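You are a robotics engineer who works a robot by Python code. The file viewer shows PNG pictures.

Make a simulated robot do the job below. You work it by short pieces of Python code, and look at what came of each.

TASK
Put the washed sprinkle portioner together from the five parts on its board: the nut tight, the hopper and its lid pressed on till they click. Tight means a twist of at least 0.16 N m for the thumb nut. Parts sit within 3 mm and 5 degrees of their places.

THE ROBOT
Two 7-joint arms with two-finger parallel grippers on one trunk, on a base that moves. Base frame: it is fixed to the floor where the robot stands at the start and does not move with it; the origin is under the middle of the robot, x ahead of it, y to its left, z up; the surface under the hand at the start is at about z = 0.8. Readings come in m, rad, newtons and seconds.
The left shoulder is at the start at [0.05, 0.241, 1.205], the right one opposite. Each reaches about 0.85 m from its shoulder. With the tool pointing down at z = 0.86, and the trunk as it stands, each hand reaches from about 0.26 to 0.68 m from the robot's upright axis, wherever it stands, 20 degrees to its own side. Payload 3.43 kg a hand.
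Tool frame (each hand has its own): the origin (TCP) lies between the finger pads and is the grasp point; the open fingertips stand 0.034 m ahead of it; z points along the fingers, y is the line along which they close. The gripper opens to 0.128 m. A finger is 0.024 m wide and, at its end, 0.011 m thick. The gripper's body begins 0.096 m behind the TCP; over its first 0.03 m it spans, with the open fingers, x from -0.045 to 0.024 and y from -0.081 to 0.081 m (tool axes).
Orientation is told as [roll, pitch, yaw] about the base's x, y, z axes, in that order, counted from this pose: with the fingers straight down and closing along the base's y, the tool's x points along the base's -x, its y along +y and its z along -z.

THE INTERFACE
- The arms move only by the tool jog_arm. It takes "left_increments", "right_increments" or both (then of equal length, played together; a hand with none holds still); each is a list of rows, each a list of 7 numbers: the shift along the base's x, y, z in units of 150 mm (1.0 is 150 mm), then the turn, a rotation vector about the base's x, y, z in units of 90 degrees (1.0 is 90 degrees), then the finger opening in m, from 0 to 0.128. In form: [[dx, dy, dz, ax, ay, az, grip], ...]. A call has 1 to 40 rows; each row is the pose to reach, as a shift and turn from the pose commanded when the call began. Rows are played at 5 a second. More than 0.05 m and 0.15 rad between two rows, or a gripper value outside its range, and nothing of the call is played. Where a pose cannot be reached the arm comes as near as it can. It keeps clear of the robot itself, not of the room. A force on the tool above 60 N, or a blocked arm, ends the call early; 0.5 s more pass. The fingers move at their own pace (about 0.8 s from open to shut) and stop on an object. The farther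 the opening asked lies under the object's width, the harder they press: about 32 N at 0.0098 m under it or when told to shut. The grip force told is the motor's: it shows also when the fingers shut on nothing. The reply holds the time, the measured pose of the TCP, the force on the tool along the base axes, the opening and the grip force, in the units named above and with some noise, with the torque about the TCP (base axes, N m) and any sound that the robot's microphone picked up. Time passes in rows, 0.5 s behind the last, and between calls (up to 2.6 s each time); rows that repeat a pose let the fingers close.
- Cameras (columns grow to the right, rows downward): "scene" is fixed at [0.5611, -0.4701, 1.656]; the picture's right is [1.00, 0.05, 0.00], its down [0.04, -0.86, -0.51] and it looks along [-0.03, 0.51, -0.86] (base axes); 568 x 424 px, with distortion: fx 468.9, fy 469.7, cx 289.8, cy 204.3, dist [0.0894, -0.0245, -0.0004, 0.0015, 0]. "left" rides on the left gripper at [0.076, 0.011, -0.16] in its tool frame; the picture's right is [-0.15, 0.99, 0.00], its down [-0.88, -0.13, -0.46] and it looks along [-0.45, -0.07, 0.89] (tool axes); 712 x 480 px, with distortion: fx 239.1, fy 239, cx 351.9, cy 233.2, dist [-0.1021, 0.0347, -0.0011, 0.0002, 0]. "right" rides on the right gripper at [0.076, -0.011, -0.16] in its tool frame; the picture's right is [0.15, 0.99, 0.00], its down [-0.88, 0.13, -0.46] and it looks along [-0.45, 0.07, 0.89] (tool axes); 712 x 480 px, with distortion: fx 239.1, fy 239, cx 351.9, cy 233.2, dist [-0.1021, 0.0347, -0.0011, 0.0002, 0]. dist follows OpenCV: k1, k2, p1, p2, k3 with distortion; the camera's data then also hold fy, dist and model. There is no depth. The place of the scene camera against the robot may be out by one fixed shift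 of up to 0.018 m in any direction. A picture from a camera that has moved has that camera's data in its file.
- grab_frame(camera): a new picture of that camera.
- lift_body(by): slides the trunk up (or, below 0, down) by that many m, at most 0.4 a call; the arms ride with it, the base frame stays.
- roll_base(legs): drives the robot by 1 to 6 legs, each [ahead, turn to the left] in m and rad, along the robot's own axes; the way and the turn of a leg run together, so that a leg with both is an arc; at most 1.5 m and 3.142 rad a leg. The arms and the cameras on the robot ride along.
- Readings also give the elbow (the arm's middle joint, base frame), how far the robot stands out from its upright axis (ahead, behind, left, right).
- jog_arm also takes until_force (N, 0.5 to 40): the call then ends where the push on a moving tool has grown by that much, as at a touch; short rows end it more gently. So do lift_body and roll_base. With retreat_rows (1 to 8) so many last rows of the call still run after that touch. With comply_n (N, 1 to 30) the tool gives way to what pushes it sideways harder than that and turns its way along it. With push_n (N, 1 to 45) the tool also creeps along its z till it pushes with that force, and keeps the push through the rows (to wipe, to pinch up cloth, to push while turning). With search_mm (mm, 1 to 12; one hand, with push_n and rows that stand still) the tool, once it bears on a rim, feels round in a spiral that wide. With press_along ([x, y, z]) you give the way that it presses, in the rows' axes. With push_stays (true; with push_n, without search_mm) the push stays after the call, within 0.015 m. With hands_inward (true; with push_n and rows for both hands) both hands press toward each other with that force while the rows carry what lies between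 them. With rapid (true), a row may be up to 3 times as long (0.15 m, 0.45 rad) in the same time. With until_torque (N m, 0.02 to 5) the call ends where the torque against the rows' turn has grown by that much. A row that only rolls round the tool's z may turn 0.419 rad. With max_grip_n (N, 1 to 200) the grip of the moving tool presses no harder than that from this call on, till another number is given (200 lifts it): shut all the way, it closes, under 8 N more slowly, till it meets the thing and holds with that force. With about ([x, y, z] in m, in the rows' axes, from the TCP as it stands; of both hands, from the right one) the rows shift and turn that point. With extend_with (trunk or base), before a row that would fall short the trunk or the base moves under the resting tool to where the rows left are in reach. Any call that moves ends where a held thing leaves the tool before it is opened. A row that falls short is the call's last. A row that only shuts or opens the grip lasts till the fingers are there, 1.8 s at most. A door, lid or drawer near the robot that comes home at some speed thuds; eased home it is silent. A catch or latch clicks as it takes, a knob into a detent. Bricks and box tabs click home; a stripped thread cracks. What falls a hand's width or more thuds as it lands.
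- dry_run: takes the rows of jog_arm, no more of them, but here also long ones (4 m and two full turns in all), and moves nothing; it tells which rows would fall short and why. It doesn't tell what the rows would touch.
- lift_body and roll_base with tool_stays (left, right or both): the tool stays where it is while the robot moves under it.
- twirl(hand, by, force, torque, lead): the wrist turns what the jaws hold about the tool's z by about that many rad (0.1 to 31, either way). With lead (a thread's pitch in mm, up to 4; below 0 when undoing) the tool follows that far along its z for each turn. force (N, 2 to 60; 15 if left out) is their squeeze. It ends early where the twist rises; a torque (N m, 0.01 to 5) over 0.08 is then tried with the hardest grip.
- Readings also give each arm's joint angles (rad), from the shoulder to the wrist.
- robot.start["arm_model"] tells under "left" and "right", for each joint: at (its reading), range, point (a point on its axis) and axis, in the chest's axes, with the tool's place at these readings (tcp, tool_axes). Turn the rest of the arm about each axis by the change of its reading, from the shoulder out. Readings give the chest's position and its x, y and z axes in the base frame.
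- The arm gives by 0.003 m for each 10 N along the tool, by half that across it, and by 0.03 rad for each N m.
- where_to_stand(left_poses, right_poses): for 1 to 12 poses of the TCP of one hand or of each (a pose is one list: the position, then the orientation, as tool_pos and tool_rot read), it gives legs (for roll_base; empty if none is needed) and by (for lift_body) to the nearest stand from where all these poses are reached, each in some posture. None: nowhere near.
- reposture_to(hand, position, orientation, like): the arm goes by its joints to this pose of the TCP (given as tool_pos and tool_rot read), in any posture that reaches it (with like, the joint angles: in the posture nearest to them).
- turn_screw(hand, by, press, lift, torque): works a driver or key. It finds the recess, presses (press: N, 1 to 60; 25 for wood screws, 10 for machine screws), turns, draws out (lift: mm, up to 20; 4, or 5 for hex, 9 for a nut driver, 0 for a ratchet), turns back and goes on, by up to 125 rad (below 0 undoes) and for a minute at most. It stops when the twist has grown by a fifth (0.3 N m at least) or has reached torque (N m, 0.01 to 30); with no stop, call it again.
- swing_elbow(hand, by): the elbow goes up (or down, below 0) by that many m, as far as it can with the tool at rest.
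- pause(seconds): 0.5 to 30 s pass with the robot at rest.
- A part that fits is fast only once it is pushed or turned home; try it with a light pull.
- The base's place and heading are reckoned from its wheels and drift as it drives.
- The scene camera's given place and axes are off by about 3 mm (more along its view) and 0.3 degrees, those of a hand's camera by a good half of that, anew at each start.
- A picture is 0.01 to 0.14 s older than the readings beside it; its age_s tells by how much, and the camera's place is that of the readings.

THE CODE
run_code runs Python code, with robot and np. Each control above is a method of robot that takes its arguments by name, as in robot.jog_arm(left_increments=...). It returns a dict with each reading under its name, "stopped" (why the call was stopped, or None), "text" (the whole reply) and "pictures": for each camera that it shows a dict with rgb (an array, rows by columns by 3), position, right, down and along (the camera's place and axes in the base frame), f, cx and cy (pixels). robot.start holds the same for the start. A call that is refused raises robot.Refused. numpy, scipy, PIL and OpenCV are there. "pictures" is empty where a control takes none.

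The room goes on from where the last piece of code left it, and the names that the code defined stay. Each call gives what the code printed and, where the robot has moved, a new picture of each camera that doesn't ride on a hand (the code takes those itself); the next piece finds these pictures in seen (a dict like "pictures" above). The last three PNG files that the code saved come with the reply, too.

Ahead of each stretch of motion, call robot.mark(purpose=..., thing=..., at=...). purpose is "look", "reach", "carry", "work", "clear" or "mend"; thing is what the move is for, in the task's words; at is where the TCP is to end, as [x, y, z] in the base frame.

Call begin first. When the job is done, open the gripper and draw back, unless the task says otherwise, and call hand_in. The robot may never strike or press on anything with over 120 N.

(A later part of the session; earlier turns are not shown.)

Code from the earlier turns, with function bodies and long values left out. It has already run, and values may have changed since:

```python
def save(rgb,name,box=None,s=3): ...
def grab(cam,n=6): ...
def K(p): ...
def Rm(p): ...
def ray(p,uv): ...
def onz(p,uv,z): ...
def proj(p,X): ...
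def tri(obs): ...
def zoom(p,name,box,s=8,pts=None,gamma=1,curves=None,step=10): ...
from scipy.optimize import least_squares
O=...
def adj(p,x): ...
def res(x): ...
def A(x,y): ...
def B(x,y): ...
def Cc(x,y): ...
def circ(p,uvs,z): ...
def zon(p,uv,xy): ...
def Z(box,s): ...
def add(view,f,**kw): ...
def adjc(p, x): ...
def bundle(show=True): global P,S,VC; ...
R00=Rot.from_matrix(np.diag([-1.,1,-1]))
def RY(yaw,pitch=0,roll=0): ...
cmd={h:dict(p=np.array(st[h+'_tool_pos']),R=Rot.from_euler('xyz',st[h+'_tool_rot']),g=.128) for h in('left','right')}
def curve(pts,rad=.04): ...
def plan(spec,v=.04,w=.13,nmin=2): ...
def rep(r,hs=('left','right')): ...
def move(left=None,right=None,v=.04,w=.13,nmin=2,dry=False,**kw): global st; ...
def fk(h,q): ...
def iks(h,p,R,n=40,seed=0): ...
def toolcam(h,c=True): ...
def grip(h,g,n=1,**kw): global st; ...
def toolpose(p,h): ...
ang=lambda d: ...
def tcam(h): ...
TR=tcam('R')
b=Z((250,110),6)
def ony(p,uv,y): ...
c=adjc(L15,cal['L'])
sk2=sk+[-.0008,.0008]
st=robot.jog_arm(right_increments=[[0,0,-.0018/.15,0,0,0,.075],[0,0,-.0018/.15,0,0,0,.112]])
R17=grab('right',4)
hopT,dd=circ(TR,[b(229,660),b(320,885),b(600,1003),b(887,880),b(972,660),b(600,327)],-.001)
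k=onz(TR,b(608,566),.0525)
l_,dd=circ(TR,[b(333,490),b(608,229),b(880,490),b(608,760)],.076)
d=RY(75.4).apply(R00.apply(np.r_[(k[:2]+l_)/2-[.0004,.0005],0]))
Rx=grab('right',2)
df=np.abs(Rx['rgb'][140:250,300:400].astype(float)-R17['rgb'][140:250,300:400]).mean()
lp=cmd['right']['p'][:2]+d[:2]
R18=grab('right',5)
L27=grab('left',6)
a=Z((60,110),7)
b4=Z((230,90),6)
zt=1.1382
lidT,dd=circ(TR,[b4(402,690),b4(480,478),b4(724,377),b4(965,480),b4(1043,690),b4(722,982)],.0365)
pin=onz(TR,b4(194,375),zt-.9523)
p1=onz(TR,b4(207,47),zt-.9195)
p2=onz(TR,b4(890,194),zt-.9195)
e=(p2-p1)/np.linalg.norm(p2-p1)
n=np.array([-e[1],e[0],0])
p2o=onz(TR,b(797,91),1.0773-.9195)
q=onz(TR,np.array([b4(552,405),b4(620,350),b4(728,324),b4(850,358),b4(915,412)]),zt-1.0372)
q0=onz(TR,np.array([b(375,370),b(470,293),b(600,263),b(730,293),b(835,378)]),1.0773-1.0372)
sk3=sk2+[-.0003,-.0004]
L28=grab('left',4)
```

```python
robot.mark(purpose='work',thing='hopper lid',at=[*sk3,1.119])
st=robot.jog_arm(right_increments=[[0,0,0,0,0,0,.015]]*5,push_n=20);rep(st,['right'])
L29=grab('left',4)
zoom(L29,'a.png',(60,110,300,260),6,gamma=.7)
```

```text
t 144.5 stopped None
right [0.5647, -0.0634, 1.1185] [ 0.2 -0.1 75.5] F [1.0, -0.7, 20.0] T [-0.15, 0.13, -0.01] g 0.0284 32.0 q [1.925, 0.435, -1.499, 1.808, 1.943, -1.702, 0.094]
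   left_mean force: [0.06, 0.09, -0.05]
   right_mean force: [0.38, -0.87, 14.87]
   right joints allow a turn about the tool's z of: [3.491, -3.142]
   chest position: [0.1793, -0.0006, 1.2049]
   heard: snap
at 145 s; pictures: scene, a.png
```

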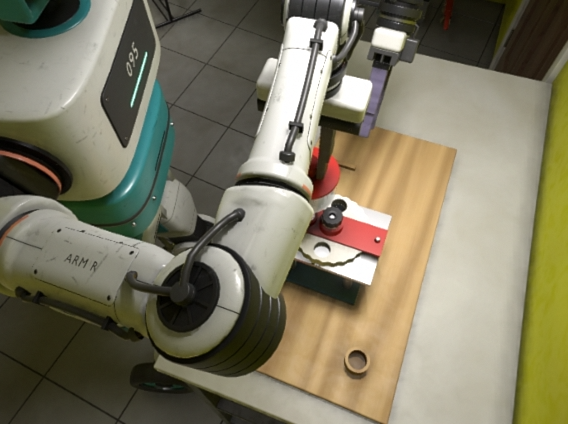

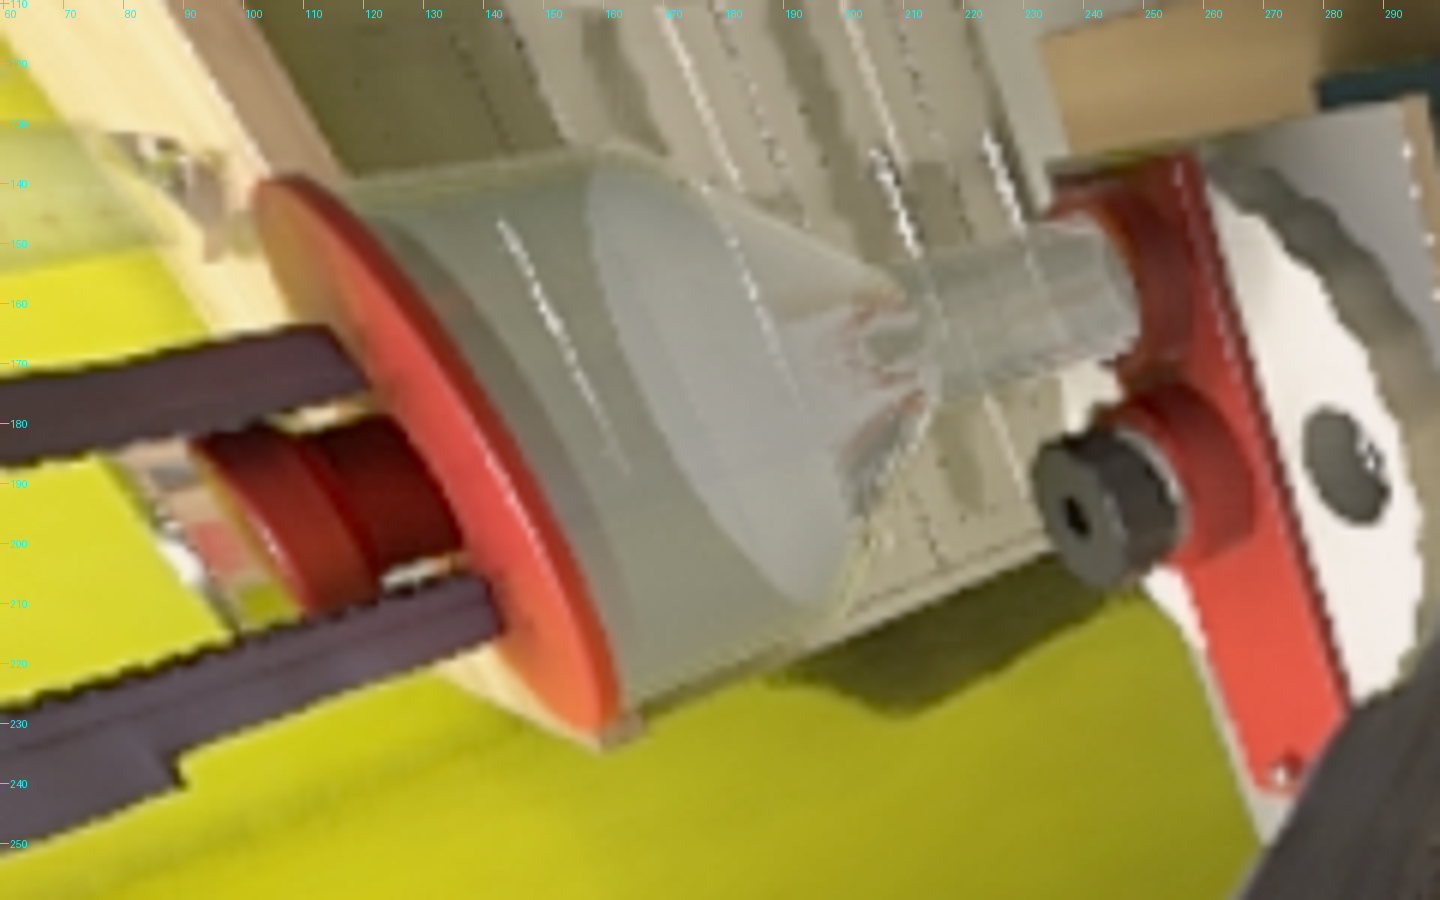

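```python
st=robot.jog_arm(right_increments=[[0,0,z/.15,0,0,0,.015] for z in(.004,.008,.0105,.0112,.0112)]);rep(st,['right'])
L30=grab('left',4)
zoom(L30,'a.png',(60,110,300,260),6,gamma=.7)
```

```text
t 145.6 stopped None
right [0.5649, -0.0618, 1.1208] [ 0.4 -0.1 75.5] F [0.0, -0.2, -1.2] T [0.01, 0.05, -0.01] g 0.0284 32.4 q [1.927, 0.435, -1.494, 1.805, 1.948, -1.709, 0.094]
   right joints allow a turn about the tool's z of: [3.491, -3.142]
   chest position: [0.1802, -0.0007, 1.2061]
at 146 s; pictures: scene, a.png
```

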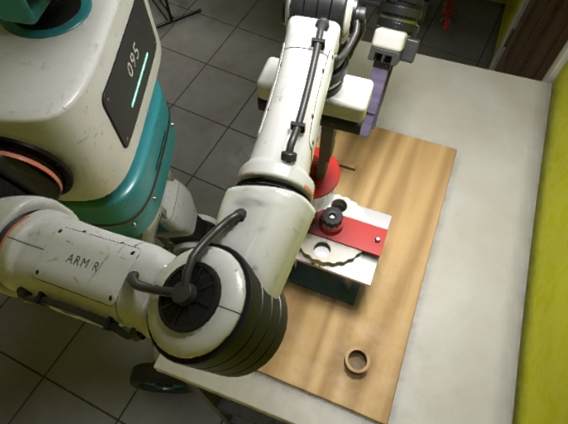

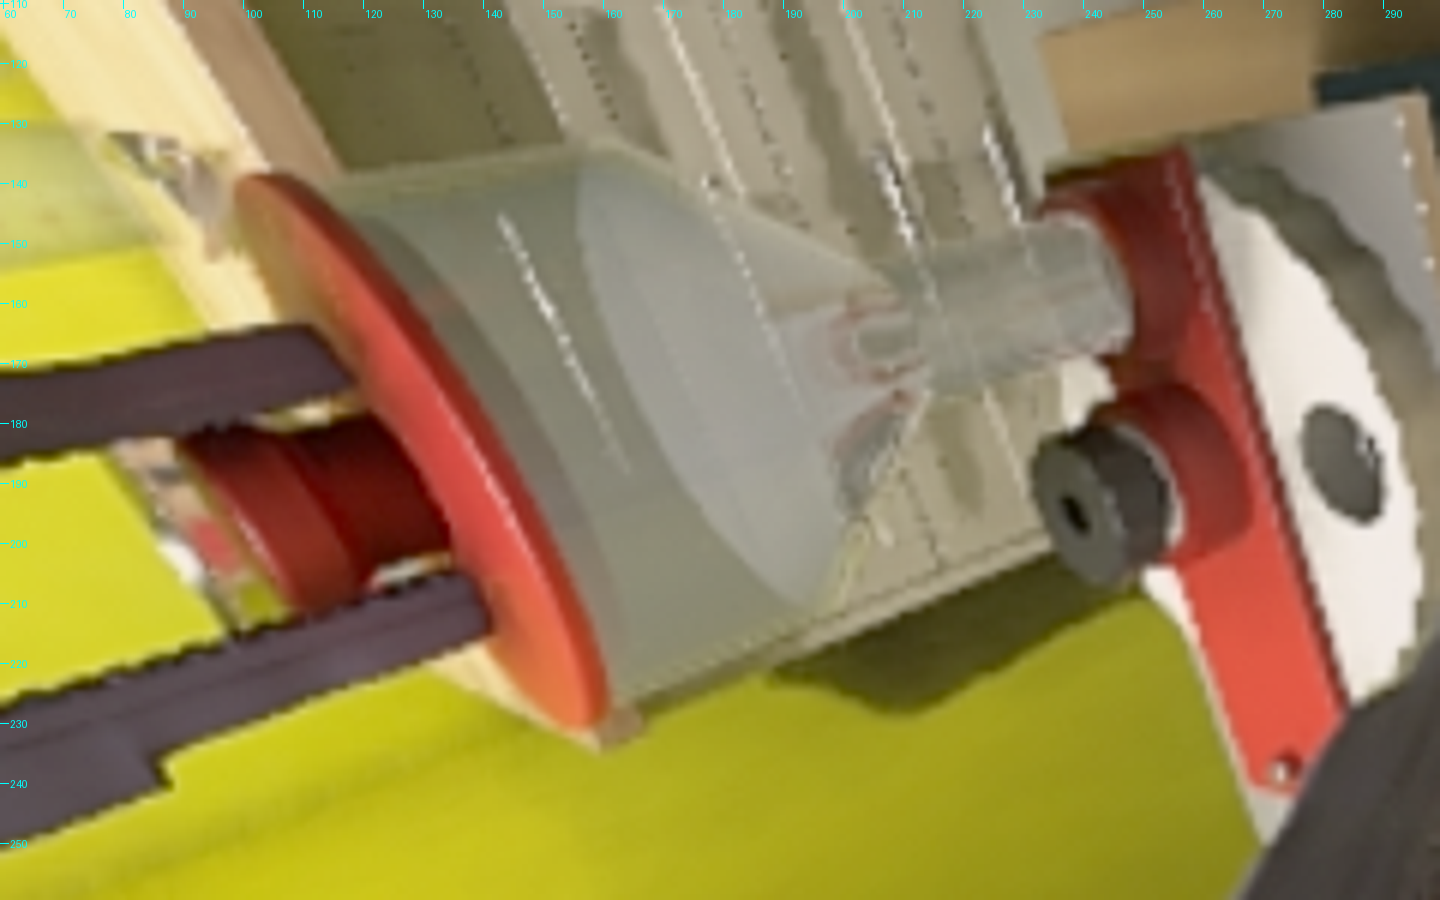

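```python
robot.mark(purpose='clear',thing='hopper lid',at=[.48,-.23,1.17])
st=robot.jog_arm(right_increments=[[0,0,-.0018/.15,0,0,0,.015],[0,0,-.0018/.15,0,0,0,.055]]);rep(st,['right'])
cmd['right'].update(p=np.array([*sk3,1.118]),g=.055)
mR=dict(p=[.48,-.23,1.17],via=[[*sk3,1.175]],rad=.03,g=.09,gs=(.2,.9))
t_=robot.dry_run(**plan({'right':mR}))['text'];print(t_)
if 'every row' in t_: move(right=mR)
L31=grab('left',8);S10=grab('scene',8);R19=grab('right',6)
zoom(L31,'a.png',(60,110,300,260),6,gamma=.7)
zoom(S10,'b.png',(255,120,415,310),6,pts=[O[k]['S'] for k in('pc_r','pc_fr','pc_fl','pin')])
zoom(R19,'c.png',(200,160,400,300),6)
```

```text
t 146.3 stopped None
right [0.5646, -0.0622, 1.1193] [ 0.1 -0.2 75.2] F [0.0, -0.1, -0.3] T [-0.04, -0.02, 0.02] g 0.0555 0.2 q [1.927, 0.436, -1.496, 1.812, 1.943, -1.703, 0.103]
   right joints allow a turn about the tool's z of: [3.491, -3.142]
   chest position: [0.1802, -0.0006, 1.2062]
every row is in reach
t 148.5 stopped None
right [0.4798, -0.2292, 1.1725] [ 0.3 -0.1 75.3] F [0.0, -0.4, -0.2] T [0.02, 0.01, 0.01] g 0.0897 0.1 q [2.101, 1.016, -1.4, 2.168, 2.182, -1.899, -0.031]
   right joints allow a turn about the tool's z of: [3.316, -2.967]
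   chest position: [0.1802, -0.0005, 1.2064]
at 148 s; pictures: scene, a.png, b.png, c.png
```

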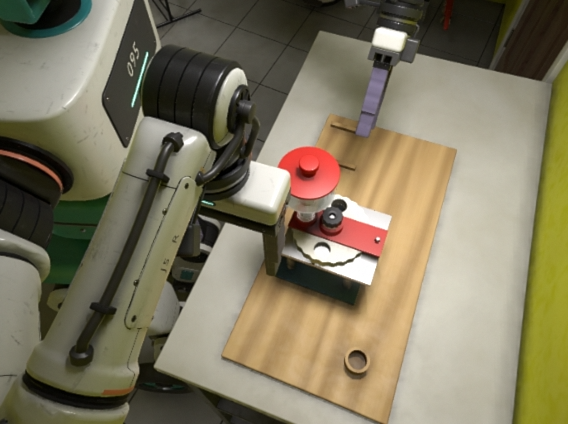

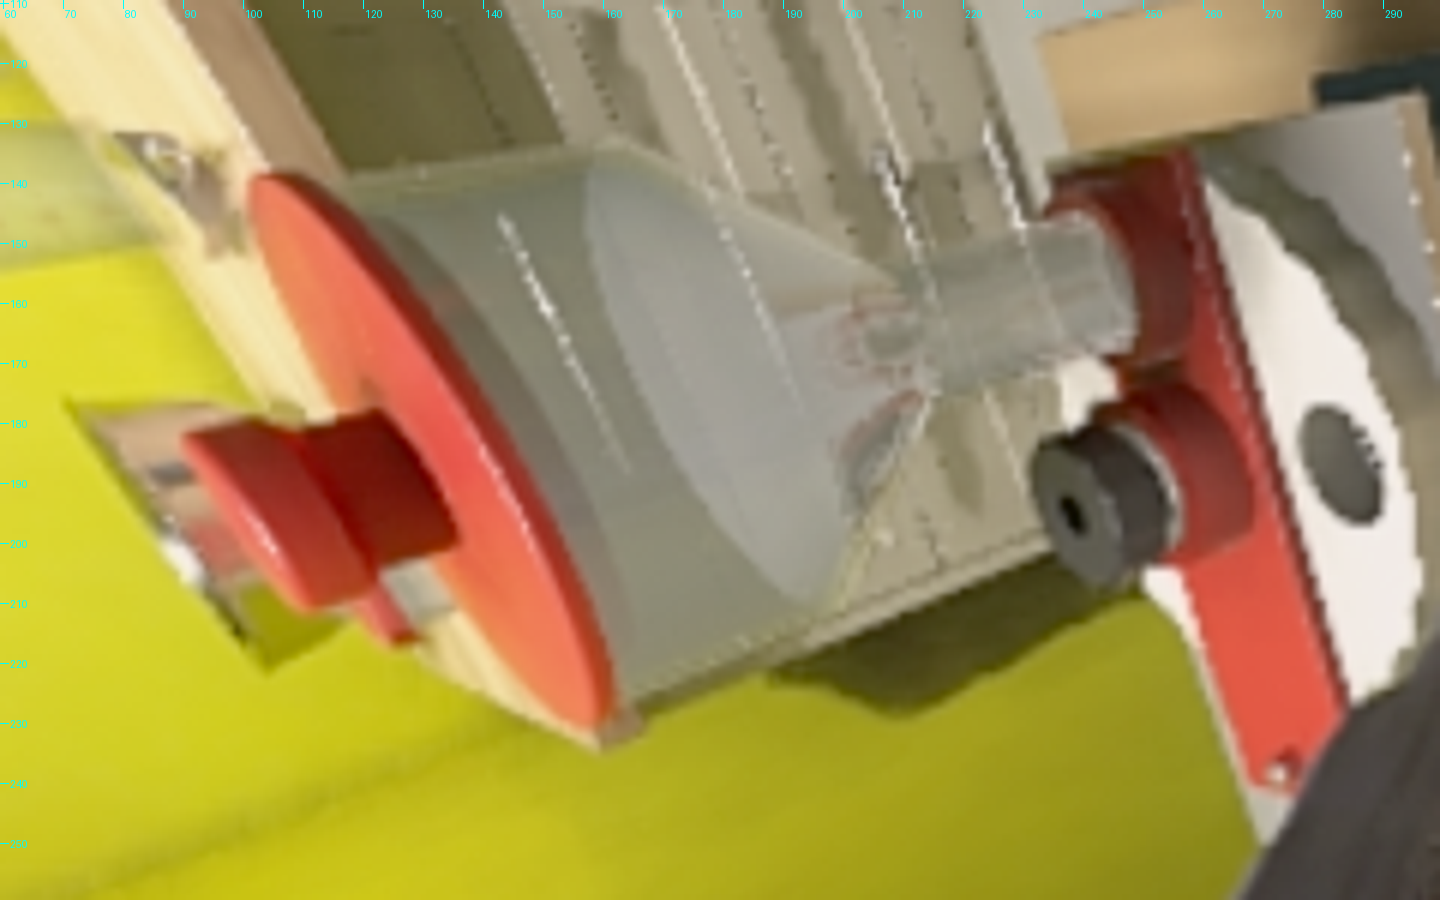

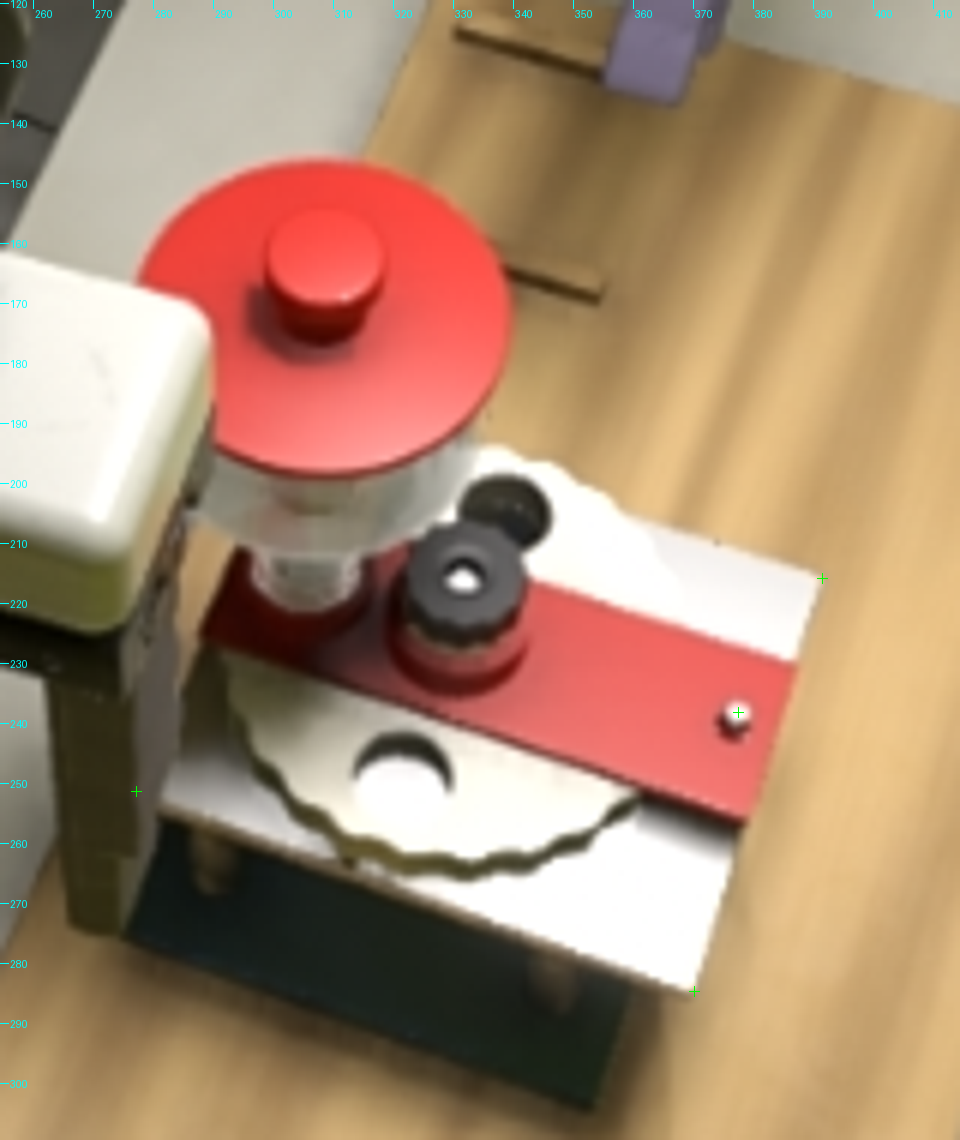

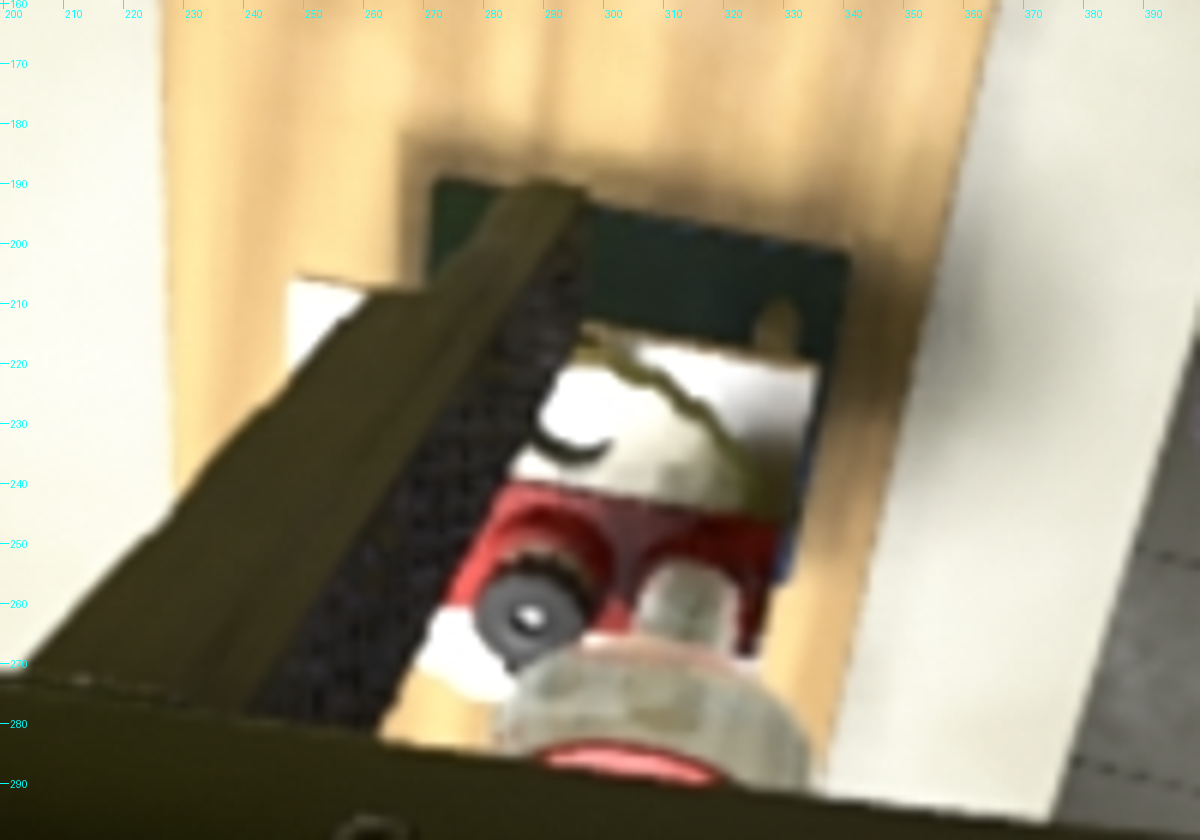

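Request:
hand_in()

```text
Handed in.
```

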